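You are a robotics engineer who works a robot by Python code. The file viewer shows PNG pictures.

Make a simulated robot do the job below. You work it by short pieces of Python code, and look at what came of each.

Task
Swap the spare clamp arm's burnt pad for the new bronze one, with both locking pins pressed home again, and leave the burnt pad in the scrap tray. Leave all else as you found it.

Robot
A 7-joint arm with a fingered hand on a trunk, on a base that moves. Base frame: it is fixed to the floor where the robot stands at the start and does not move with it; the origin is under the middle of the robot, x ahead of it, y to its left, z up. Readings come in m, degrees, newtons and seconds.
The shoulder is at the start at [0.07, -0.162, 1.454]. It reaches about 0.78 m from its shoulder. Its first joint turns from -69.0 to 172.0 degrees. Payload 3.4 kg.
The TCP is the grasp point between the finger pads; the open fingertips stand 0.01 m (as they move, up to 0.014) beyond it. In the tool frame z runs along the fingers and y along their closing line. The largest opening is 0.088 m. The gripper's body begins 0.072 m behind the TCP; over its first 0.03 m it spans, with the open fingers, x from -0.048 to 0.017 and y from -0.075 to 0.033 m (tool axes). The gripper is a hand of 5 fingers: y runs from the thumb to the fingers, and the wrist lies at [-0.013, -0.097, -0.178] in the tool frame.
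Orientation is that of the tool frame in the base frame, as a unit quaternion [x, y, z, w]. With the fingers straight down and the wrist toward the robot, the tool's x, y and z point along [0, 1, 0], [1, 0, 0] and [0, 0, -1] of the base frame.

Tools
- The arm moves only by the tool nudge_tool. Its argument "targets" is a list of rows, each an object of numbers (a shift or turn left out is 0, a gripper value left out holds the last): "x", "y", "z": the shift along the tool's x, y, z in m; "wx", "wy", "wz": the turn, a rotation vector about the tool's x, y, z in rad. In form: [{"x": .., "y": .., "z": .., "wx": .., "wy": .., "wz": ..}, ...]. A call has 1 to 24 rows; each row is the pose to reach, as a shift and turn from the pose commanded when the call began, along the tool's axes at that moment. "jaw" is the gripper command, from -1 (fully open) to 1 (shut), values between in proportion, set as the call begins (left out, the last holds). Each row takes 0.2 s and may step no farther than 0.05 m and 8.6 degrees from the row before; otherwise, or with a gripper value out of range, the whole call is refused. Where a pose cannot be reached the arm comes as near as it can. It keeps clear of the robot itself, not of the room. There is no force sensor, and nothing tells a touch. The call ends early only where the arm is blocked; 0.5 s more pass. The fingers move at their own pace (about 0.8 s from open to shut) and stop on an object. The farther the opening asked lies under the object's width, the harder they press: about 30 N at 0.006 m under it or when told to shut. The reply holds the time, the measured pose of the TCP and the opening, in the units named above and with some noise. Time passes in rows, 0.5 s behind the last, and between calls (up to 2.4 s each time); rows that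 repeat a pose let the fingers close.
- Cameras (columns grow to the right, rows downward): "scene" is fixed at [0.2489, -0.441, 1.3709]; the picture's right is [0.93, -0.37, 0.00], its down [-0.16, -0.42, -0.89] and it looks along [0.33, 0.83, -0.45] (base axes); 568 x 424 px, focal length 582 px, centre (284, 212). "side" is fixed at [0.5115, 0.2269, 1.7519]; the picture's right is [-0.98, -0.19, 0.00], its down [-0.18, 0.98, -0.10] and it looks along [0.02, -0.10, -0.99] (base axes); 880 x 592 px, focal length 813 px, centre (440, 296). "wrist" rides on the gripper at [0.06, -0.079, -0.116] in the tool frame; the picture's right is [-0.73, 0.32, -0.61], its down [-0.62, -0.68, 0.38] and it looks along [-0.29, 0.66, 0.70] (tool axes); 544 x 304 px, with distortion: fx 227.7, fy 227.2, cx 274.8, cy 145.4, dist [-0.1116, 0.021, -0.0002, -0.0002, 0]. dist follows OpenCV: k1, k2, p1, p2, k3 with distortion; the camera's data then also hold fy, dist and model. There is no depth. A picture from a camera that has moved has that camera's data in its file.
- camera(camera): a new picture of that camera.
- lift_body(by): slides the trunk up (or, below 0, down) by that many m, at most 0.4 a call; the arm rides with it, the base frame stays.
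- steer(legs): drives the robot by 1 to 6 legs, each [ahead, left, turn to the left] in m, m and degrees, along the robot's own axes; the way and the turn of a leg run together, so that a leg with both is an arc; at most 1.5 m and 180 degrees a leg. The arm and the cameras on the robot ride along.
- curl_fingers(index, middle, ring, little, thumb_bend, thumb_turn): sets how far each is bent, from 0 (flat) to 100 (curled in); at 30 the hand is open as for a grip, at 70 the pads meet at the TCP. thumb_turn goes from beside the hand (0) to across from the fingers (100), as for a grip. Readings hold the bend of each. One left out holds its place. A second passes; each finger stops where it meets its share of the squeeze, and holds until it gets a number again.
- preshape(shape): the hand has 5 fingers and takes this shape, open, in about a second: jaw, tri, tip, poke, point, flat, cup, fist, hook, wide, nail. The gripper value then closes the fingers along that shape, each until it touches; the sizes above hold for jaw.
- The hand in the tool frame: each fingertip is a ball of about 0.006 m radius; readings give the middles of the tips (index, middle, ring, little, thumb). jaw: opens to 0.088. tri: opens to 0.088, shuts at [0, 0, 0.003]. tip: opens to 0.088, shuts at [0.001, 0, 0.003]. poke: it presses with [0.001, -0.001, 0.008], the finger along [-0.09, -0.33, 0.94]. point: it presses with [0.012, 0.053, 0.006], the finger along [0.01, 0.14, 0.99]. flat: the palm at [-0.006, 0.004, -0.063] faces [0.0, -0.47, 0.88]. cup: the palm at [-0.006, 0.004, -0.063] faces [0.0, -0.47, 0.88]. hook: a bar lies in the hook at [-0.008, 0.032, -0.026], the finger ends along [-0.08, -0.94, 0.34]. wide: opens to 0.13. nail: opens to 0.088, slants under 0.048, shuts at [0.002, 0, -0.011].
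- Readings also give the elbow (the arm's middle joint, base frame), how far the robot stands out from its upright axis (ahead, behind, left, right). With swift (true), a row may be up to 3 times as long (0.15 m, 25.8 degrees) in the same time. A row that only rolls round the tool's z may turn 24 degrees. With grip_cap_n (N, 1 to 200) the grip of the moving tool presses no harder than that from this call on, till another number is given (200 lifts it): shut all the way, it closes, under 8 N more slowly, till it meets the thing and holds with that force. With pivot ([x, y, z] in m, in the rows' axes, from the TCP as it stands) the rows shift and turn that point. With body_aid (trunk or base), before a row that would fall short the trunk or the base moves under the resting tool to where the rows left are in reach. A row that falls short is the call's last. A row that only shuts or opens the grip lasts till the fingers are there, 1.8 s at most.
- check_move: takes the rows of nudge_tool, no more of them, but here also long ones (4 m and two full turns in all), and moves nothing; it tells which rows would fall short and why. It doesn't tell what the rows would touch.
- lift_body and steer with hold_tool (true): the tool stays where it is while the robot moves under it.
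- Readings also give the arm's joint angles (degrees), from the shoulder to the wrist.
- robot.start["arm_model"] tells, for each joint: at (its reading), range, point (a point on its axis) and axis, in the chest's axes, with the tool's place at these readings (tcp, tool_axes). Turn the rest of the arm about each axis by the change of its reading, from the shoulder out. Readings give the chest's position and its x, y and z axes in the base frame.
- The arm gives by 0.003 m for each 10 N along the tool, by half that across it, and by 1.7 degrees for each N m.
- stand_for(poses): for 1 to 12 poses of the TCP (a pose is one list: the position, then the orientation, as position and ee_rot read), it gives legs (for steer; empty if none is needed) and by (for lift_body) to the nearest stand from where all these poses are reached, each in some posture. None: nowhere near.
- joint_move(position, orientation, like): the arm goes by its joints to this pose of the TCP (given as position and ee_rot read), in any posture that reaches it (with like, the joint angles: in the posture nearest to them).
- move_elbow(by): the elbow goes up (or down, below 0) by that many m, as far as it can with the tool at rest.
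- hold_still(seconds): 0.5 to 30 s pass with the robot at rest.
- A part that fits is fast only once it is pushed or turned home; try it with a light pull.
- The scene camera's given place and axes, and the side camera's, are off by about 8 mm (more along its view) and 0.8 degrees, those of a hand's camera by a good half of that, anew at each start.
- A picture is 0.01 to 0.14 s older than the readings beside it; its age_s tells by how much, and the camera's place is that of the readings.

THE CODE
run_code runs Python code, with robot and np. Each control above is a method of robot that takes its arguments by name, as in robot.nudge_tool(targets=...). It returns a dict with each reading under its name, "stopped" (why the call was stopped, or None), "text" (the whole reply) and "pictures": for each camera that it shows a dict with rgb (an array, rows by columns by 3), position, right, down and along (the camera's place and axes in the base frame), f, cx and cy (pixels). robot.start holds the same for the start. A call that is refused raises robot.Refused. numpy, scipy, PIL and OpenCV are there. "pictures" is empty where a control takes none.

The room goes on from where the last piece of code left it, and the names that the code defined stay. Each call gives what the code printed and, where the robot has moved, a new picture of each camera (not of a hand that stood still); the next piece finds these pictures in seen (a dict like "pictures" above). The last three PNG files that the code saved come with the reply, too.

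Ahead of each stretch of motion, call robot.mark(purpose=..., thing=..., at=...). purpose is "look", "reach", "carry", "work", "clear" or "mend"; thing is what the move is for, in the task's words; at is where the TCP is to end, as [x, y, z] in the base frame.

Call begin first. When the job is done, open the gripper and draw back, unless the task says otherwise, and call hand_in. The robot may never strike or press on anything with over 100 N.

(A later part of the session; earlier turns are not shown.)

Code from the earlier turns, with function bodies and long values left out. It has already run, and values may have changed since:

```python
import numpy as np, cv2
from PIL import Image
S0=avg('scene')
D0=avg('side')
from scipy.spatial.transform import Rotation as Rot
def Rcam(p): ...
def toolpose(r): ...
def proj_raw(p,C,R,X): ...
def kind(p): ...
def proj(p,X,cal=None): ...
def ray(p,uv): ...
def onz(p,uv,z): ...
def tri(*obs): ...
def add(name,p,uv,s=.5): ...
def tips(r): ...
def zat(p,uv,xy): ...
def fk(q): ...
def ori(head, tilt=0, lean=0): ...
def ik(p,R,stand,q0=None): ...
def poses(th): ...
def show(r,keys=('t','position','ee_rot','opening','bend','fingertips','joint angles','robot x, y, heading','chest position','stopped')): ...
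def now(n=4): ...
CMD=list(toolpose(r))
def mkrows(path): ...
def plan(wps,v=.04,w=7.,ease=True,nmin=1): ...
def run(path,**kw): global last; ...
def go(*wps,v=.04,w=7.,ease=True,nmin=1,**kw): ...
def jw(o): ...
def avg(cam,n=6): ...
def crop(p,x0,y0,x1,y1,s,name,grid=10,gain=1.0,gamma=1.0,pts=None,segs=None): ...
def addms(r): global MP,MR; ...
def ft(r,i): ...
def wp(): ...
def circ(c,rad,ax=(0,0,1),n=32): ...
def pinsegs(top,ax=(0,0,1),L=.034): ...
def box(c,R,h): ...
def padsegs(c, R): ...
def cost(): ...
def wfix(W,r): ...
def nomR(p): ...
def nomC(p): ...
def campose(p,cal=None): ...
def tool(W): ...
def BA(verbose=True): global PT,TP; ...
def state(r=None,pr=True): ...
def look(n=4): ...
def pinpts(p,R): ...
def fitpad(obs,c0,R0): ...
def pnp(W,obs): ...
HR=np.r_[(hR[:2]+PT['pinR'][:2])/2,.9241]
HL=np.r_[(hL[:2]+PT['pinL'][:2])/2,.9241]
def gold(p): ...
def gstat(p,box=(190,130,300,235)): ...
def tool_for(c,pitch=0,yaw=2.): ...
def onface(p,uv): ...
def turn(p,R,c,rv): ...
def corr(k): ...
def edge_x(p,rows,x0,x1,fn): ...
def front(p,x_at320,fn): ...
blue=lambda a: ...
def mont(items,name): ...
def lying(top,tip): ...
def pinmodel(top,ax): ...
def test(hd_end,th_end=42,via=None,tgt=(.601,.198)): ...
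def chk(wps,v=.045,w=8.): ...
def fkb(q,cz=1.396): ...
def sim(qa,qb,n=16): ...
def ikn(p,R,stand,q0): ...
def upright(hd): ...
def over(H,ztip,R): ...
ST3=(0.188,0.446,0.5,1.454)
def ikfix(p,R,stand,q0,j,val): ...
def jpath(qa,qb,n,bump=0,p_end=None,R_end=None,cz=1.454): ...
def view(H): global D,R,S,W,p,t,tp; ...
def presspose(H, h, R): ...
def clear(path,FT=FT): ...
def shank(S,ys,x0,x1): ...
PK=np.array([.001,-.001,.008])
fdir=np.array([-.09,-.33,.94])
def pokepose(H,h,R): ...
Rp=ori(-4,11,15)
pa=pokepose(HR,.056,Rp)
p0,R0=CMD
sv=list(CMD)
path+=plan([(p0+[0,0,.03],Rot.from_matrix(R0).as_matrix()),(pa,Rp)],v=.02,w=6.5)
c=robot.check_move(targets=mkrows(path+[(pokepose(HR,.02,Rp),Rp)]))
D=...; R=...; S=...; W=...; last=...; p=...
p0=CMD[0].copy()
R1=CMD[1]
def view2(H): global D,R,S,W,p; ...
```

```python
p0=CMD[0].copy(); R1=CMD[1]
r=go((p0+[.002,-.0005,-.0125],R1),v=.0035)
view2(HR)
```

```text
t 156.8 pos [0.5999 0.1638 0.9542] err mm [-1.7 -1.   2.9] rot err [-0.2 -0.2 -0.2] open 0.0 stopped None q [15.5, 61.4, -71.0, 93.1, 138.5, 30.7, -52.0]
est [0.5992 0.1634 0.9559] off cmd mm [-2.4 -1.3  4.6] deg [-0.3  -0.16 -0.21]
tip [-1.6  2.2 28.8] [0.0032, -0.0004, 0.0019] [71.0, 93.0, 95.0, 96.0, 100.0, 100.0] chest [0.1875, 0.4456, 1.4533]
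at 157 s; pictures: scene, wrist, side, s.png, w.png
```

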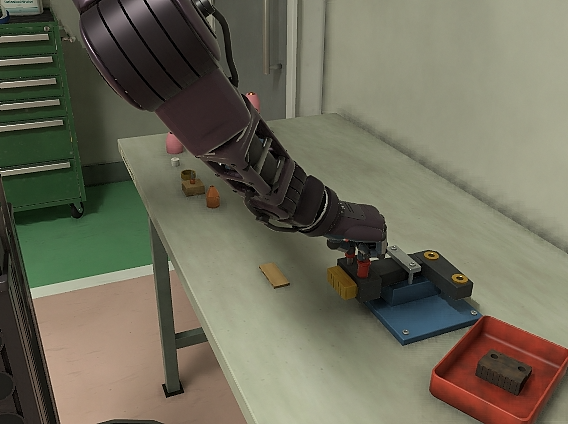

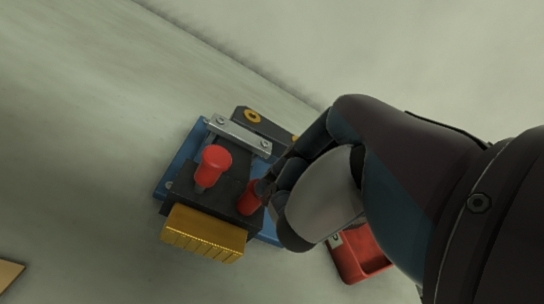

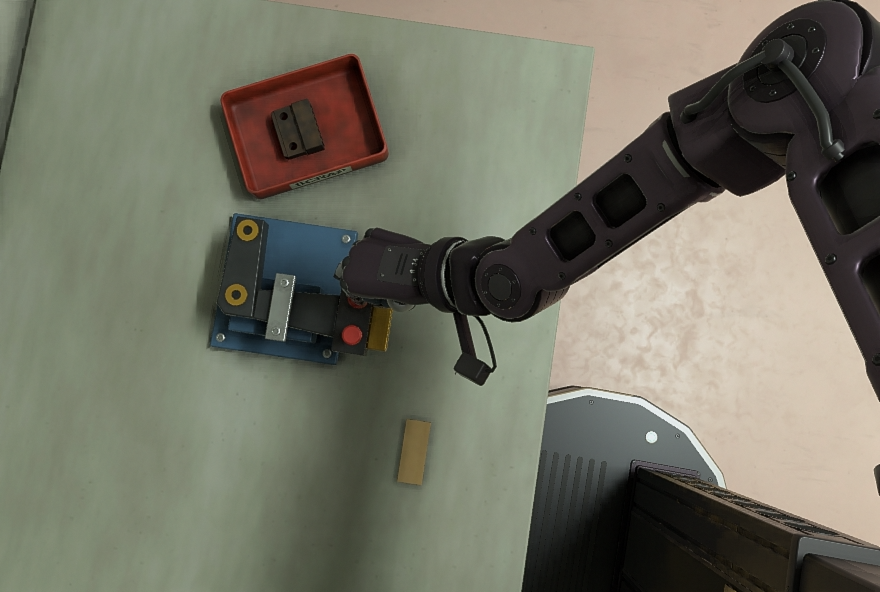

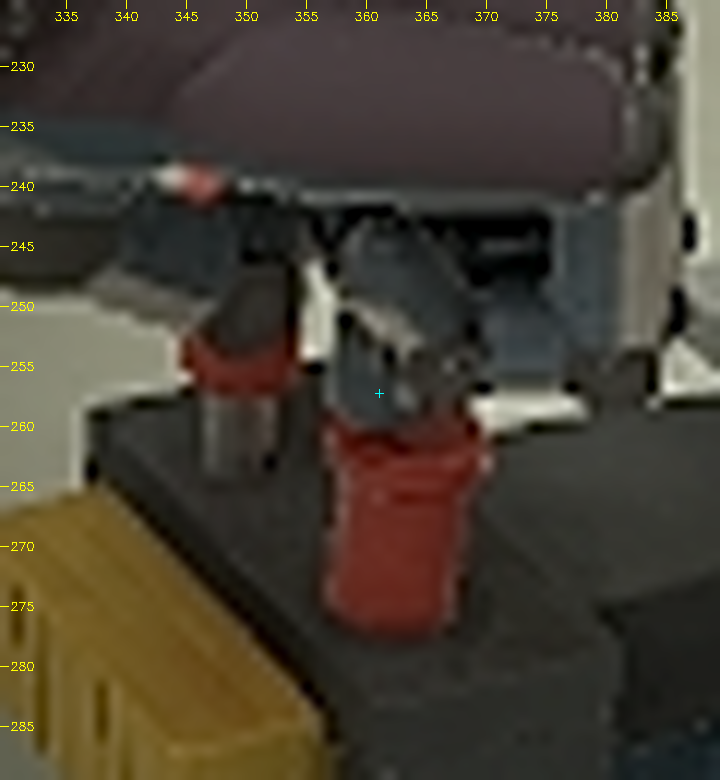

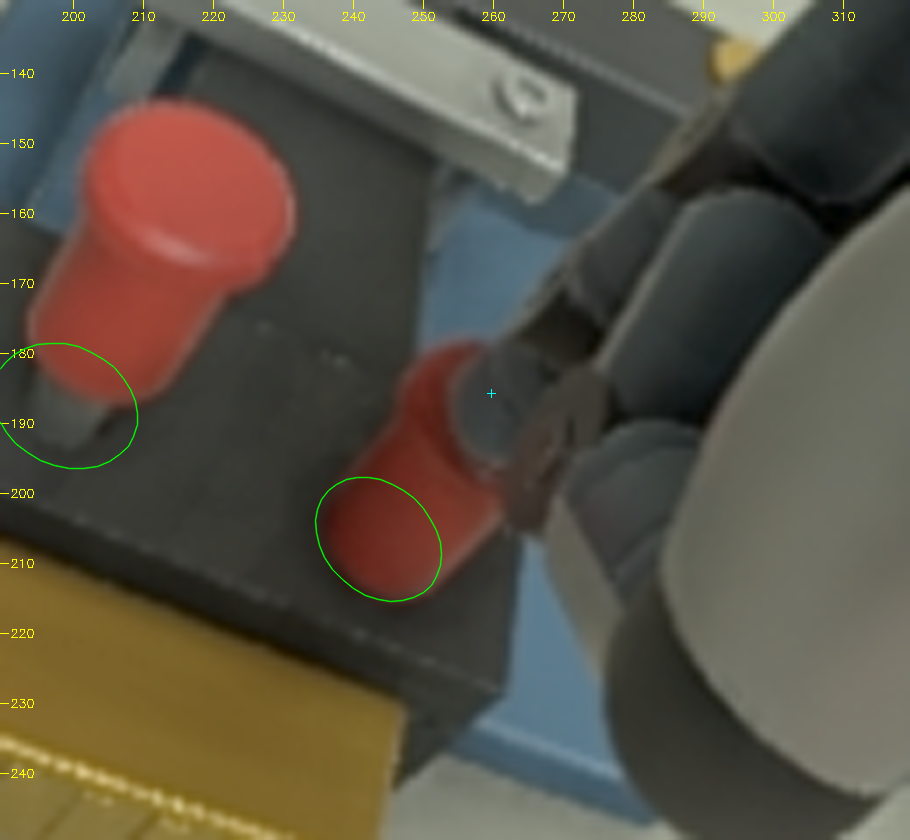

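```python
p0=CMD[0].copy(); R1=CMD[1]; zhome=p0[2]
dL=np.r_[(HL-HR)[:2],0]+[0,-.0012,0]
robot.mark(purpose='work',thing='first locking pin',at=[float(x) for x in p0+dL])
path=[(p0+[0,0,-.002],R1),(p0+[0,0,.005],R1),(p0+[0,.002,.021],R1),(p0+dL*.4+[0,0,.030],R1),(p0+dL*.85+[0,0,.030],R1),(p0+dL+[0,0,.026],R1)]
path+=[(p0+dL+[0,0,z],R1) for z in (.022,.018,.0145,.011,.008)]
r=run(path)
view2(HL)
```

```text
t 159.5 pos [0.6012 0.1978 0.9635] err mm [ 1.1 -1.7  4.2] rot err [-0.3 -0.3 -0.4] open 0.0 stopped None q [17.5, 59.5, -73.6, 98.2, 144.5, 37.1, -58.9]
est [0.6006 0.1981 0.9638] off cmd mm [ 0.5 -1.3  4.5] deg [-0.26 -0.19 -0.17]
tip [ 3.5 -1.  37.4] [0.0019, 0.0018, 0.003] [71.0, 93.0, 95.0, 96.0, 100.0, 100.0] chest [0.1884, 0.4449, 1.4541]
at 159 s; pictures: scene, wrist, side, s.png, w.png
```

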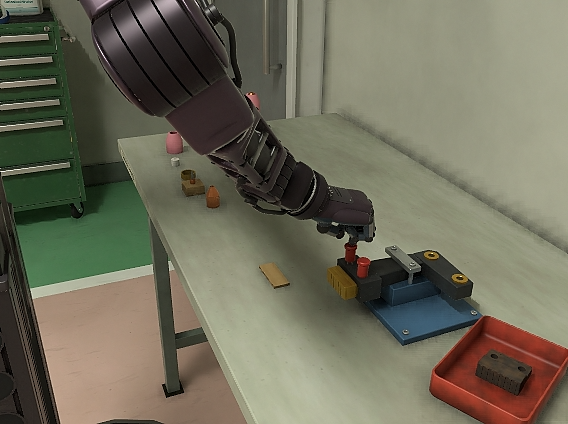

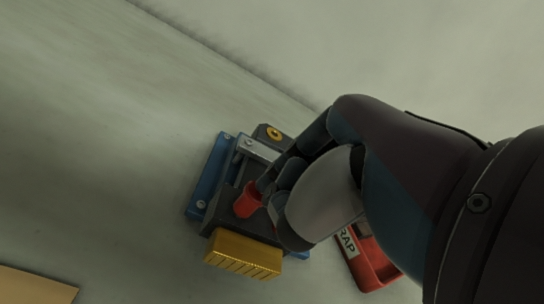

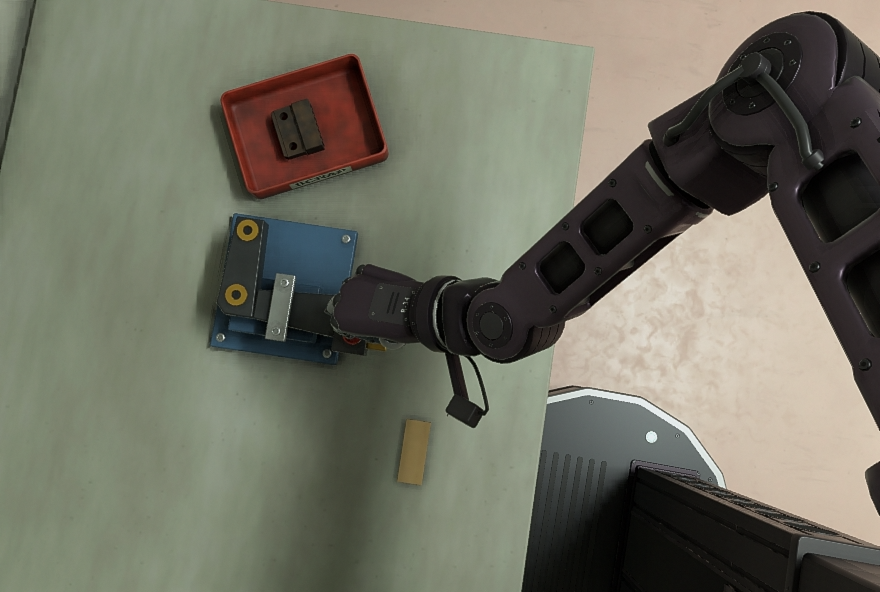

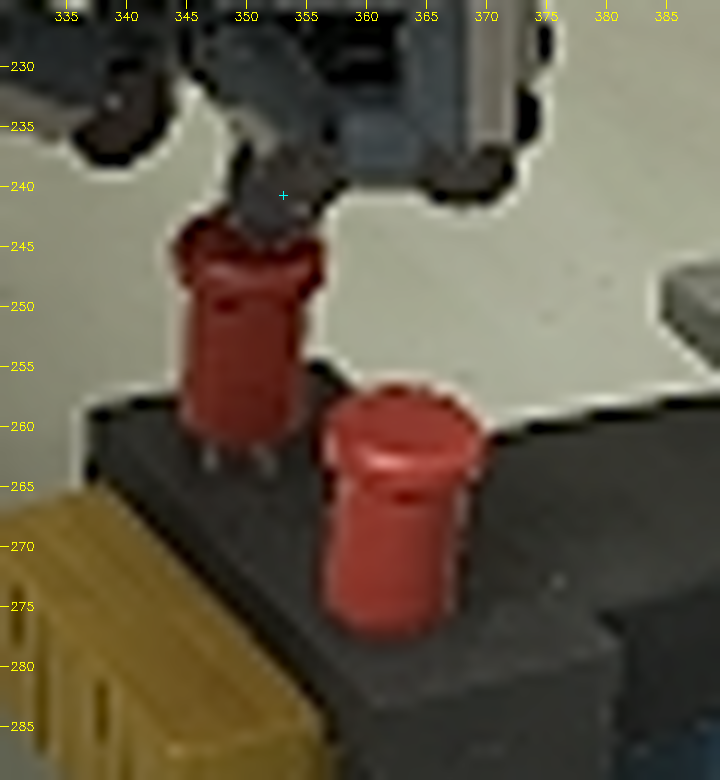

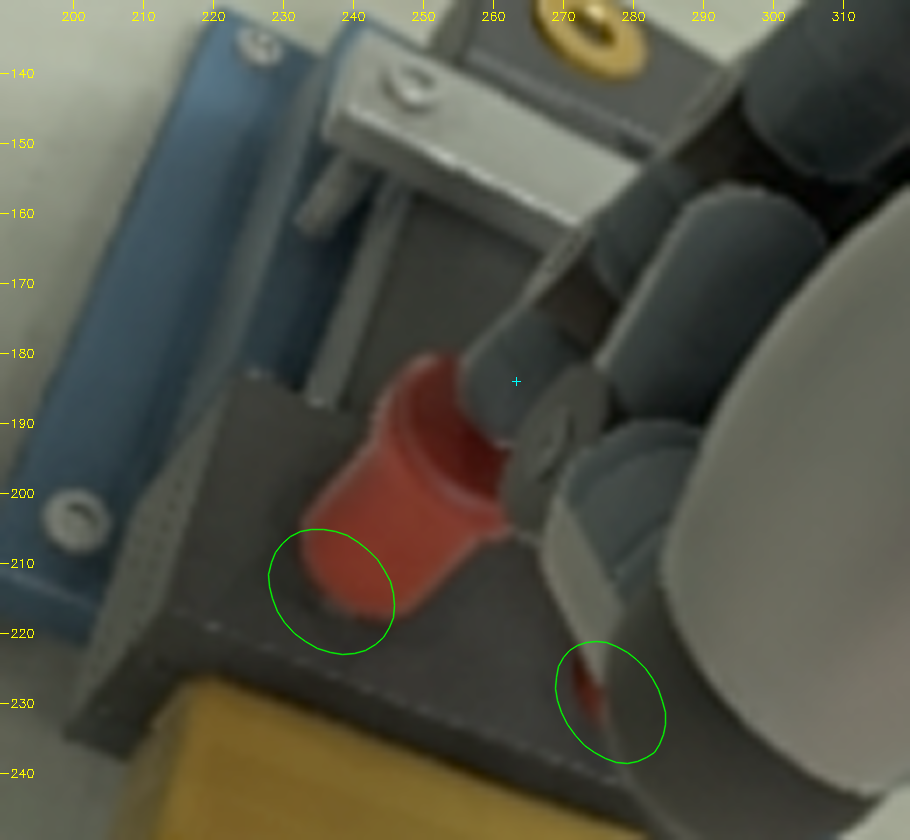

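```python
p0=CMD[0].copy(); R1=CMD[1]
r=go((p0+[-.0012,.0005,-.0095],R1),v=.0033)
view2(HL)
```

```text
t 160.7 pos [0.5998 0.1971 0.9561] err mm [ 0.9 -2.9  6.3] rot err [-0.3 -0.6 -0.2] open 0.0 stopped None q [16.8, 58.5, -73.2, 96.5, 142.6, 36.7, -57.6]
est [0.5999 0.1972 0.9563] off cmd mm [ 1.  -2.7  6.5] deg [-0.36 -0.46 -0.33]
tip [ 0.  -1.2 30.5] [0.0024, -0.0001, 0.002] [71.0, 93.0, 95.0, 96.0, 100.0, 100.0] chest [0.1879, 0.4451, 1.4542]
at 161 s; pictures: scene, wrist, side, s.png, w.png
```

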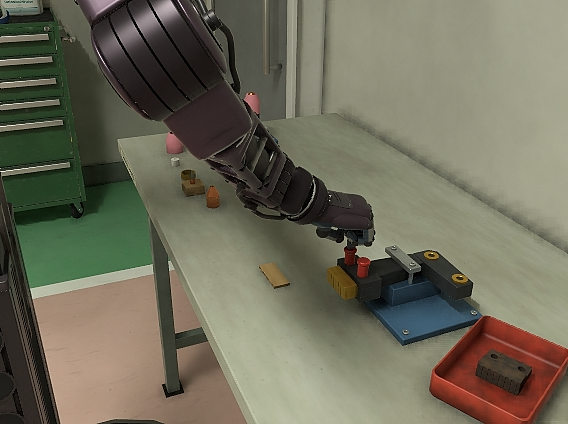

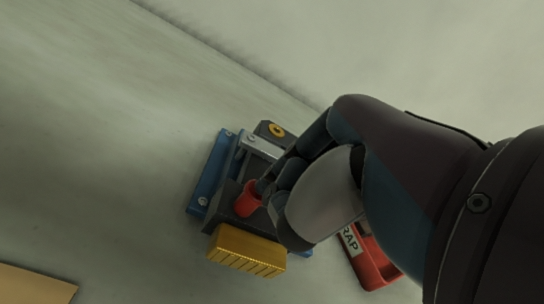

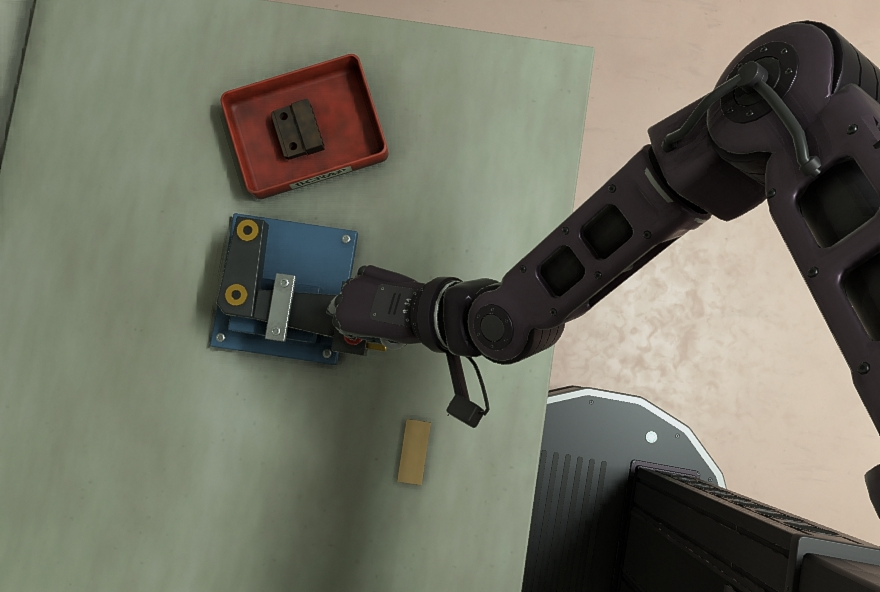

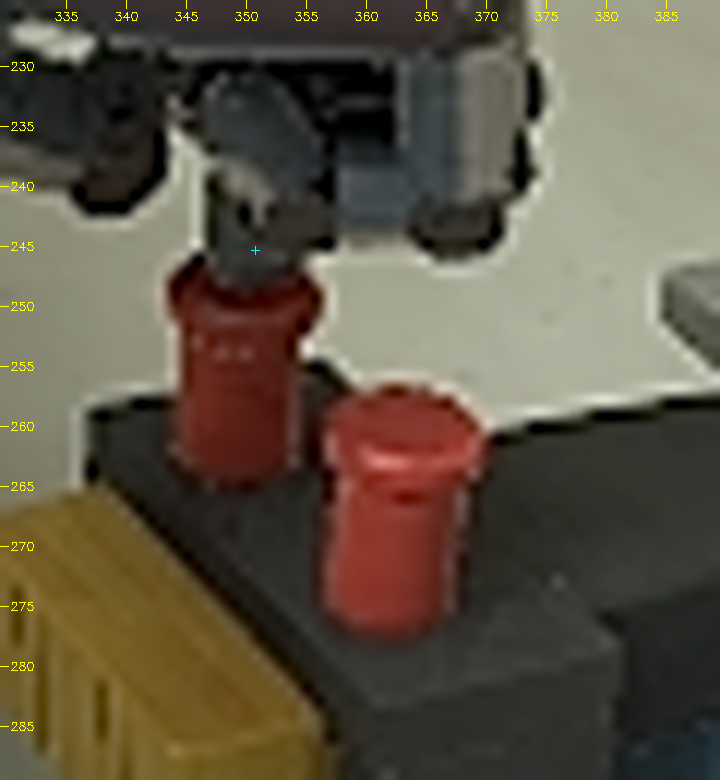

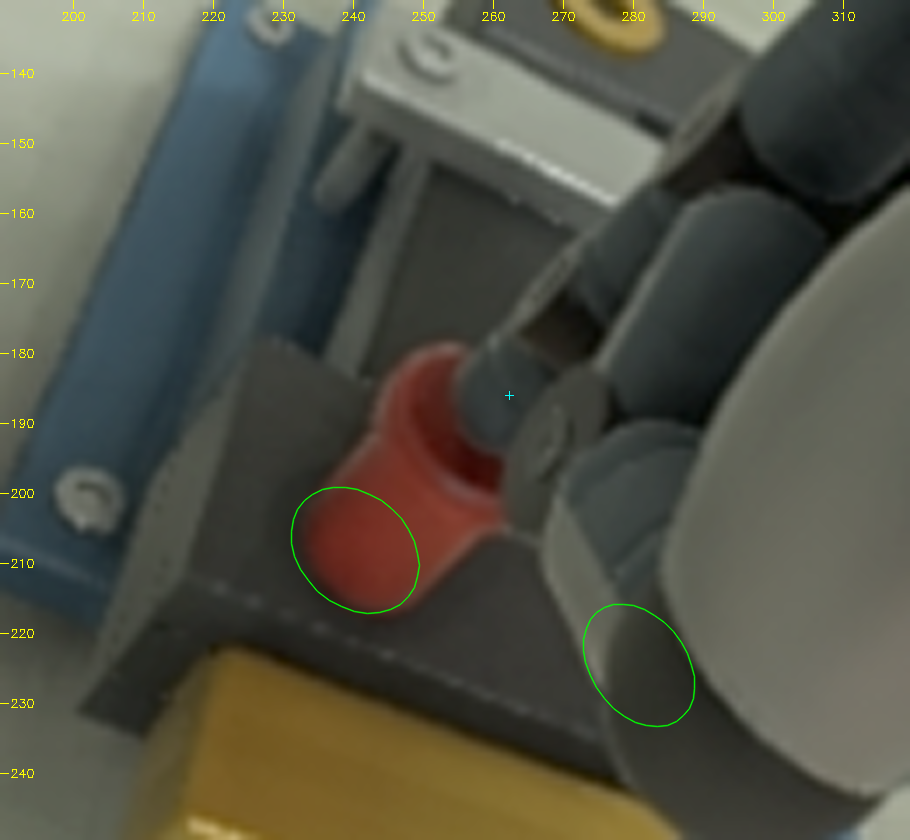

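```python
p0=CMD[0].copy(); R1=CMD[1]; pe=np.array([.49,.20,1.07]); Re=ori(0,8,8)
path=plan([(p0+[0,0,.035],R1),(pe,Re)],v=.028)
c=robot.check_move(targets=mkrows(path)); print(c['text'][:200])
if 'every row' in c['text']:
    robot.mark(purpose='clear',thing='first locking pin',at=[float(x) for x in pe])
    r=run(path); r=robot.preshape(shape='jaw'); last=r; show(r)
    S,W,D=look(10)
    crop(S0,315,230,405,310,7,'a.png',gamma=.8); crop(S,315,230,405,310,7,'b.png',gamma=.8)
    Image.fromarray(np.hstack([np.array(Image.open('a.png')),np.array(Image.open('b.png'))])).save('s.png')
    crop(D0,320,275,410,365,7,'a.png',gamma=.8); crop(D,320,275,410,365,7,'b.png',gamma=.8)
    A=np.hstack([np.array(Image.open('a.png')),np.array(Image.open('b.png'))])
    Image.fromarray(np.array(Image.open('s.png'))).save('s.png'); Image.fromarray(A).save('d.png')
    Image.fromarray(np.hstack([D0['rgb'][:, 150:620],D['rgb'][:,150:620]]).astype(np.uint8)).save('all.png')
    def redc(P,x0,y0,x1,y1):
        a=P['rgb'][y0:y1,x0:x1].astype(float); m=np.clip((a[...,0]-1.8*a[...,1])/20,0,1); yy,xx=np.mgrid[y0:y1,x0:x1]
        return np.round([(m*xx).sum()/m.sum(),(m*yy).sum()/m.sum(),m.sum()],2)
    for nm,P0,P1,b in [('scene L',S0,S,(342,238,355,270)),('scene R',S0,S,(357,252,372,282)),('side L',D0,D,(338,320,365,348)),('side R',D0,D,(344,285,371,312))]:
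        print(nm,redc(P0,*b),redc(P1,*b))
```

```text
every row is in reach
fingertips at the last pose, as now bent (base frame): [[0.49, 0.202, 1.068], [0.481, 0.188, 1.107], [0.477, 0.173, 1.111], [0.476, 0.162, 1.115], [0.482, 0.2, 1.104]]
t 163.0 pos [0.488  0.1982 1.0713] err mm [-2.  -1.8  1.3] rot err [-0.2 -0.3 -0.3] open 0.0 stopped None q [15.9, 84.0, -79.9, 134.9, 153.5, 48.3, -68.4]
t : 163.9
position : [0.4879, 0.198, 1.0714]
ee_rot : [0.709, 0.699, 0.099, 0.003]
opening : 0.0788
bend : [32.0, 35.0, 36.0, 45.0, 35.0, 99.0]
fingertips : [[0.0047, 0.0476, 0.0031], [-0.0091, 0.0439, 0.0042], [-0.0227, 0.0427, 0.0021], [-0.0362, 0.0372, -0.0113], [0.0009, -0.0469, 0.0023]]
joint angles : [15.9, 84.1, -79.9, 134.9, 153.5, 48.3, -68.4]
robot x, y, heading : [0.1867, 0.4483, 0.4]
chest position : [0.1891, 0.4439, 1.4536]
stopped : None
scene L [349.6  254.92 183.18] [349.33 254.78 176.35]
scene R [362.23 266.53 211.36] [362.55 266.6  205.66]
side L [351.88 334.51 306.04] [352.79 334.45 293.52]
side R [357.8  298.96 308.37] [357.43 298.63 305.82]
at 164 s; pictures: scene, wrist, side, s.png, d.png, all.png
```

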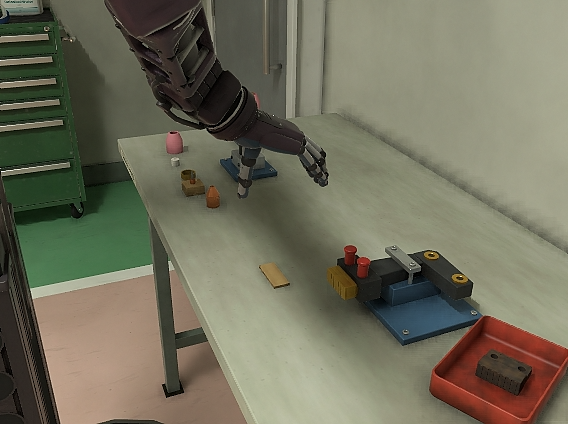

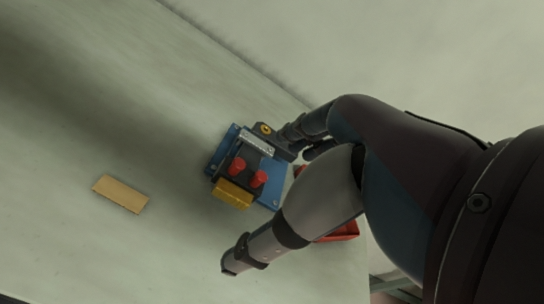

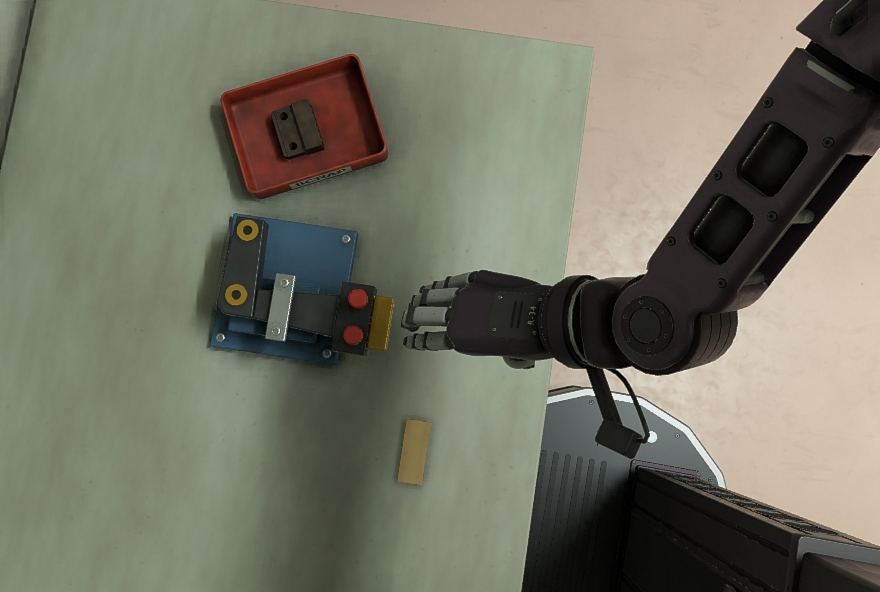

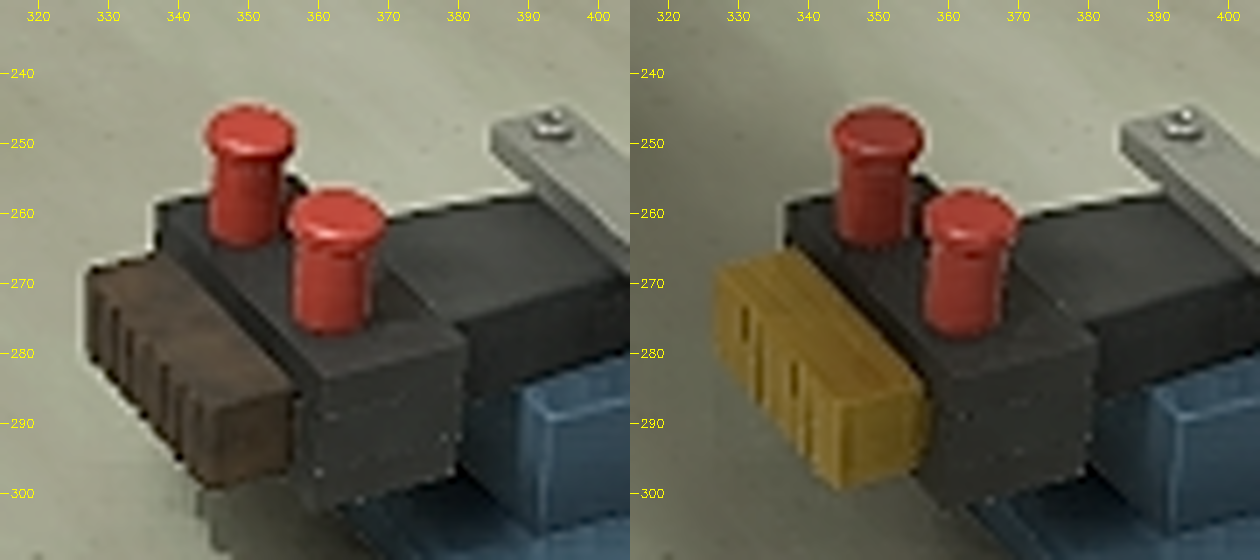

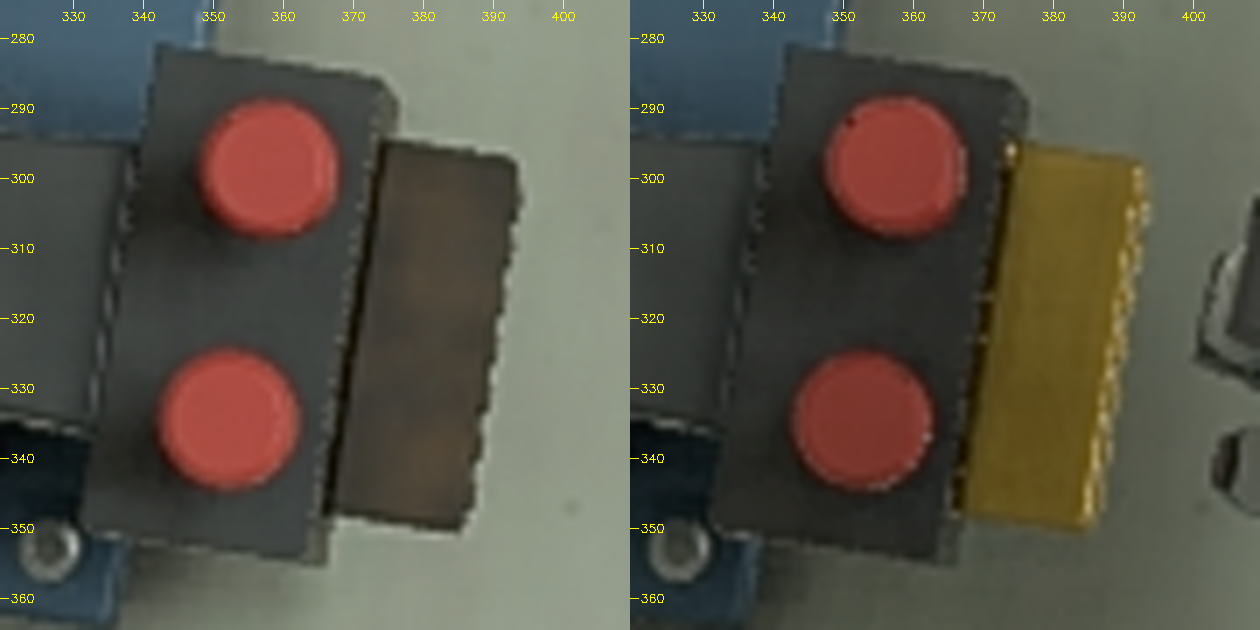

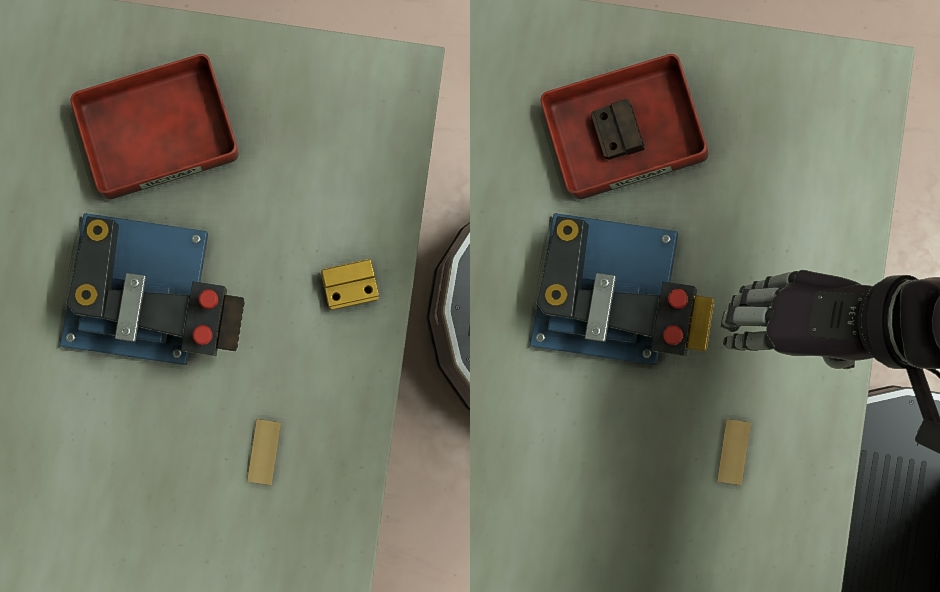

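```python
crop(S0,130,70,330,300,3,'a.png',grid=50); crop(S,130,70,330,300,3,'b.png',grid=50)
Image.fromarray(np.hstack([np.array(Image.open('a.png')),np.array(Image.open('b.png'))])).save('far.png')
```

```text
at 164 s; pictures: a.png, b.png, far.png
```

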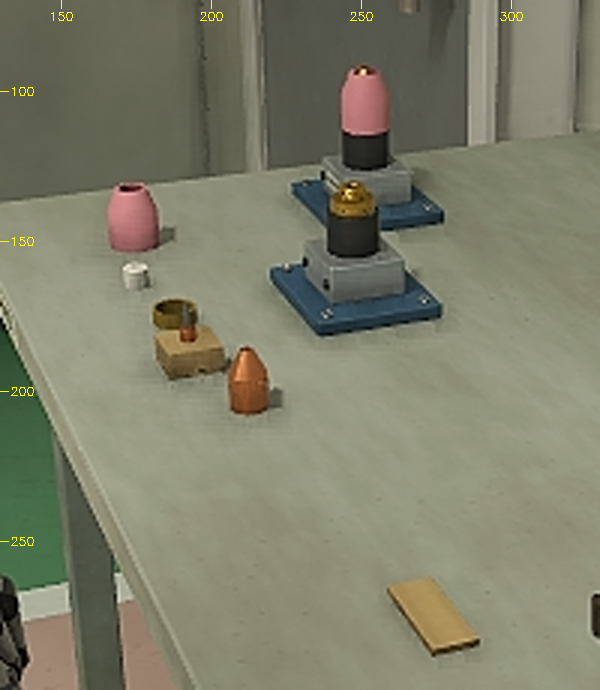

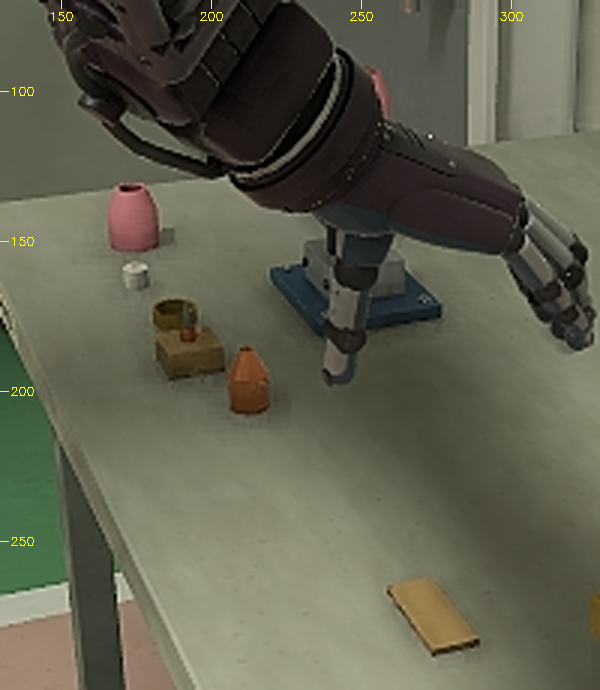

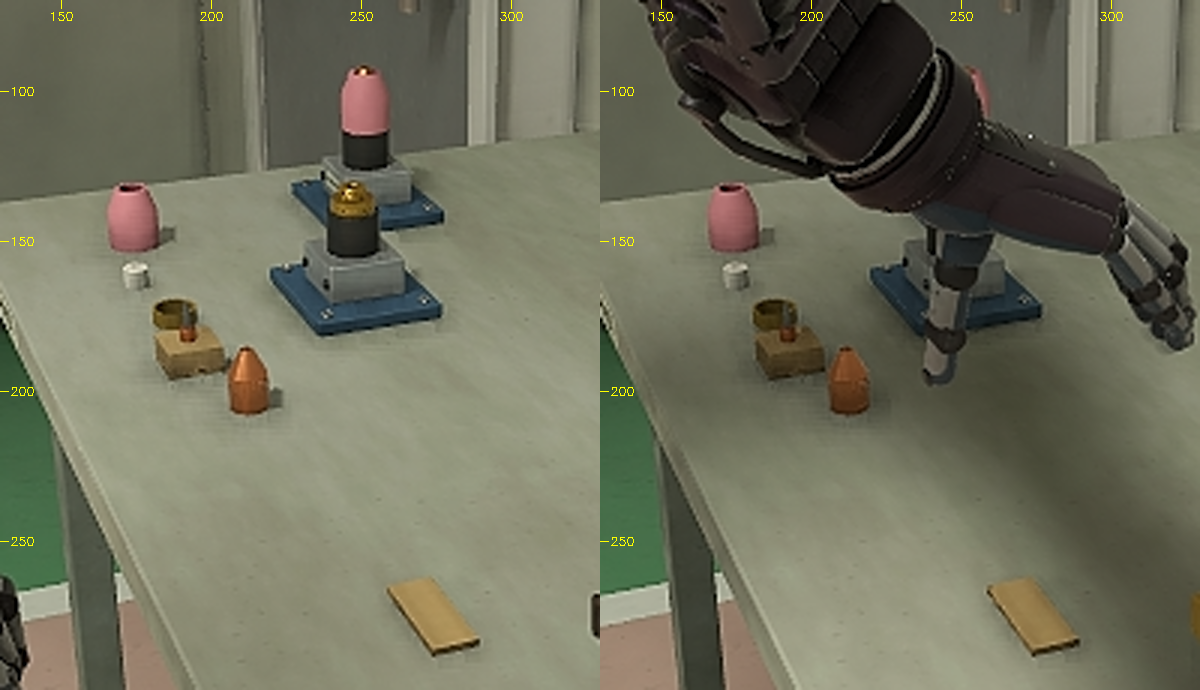

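Request:
hand_in()

```text
Handed in.
```

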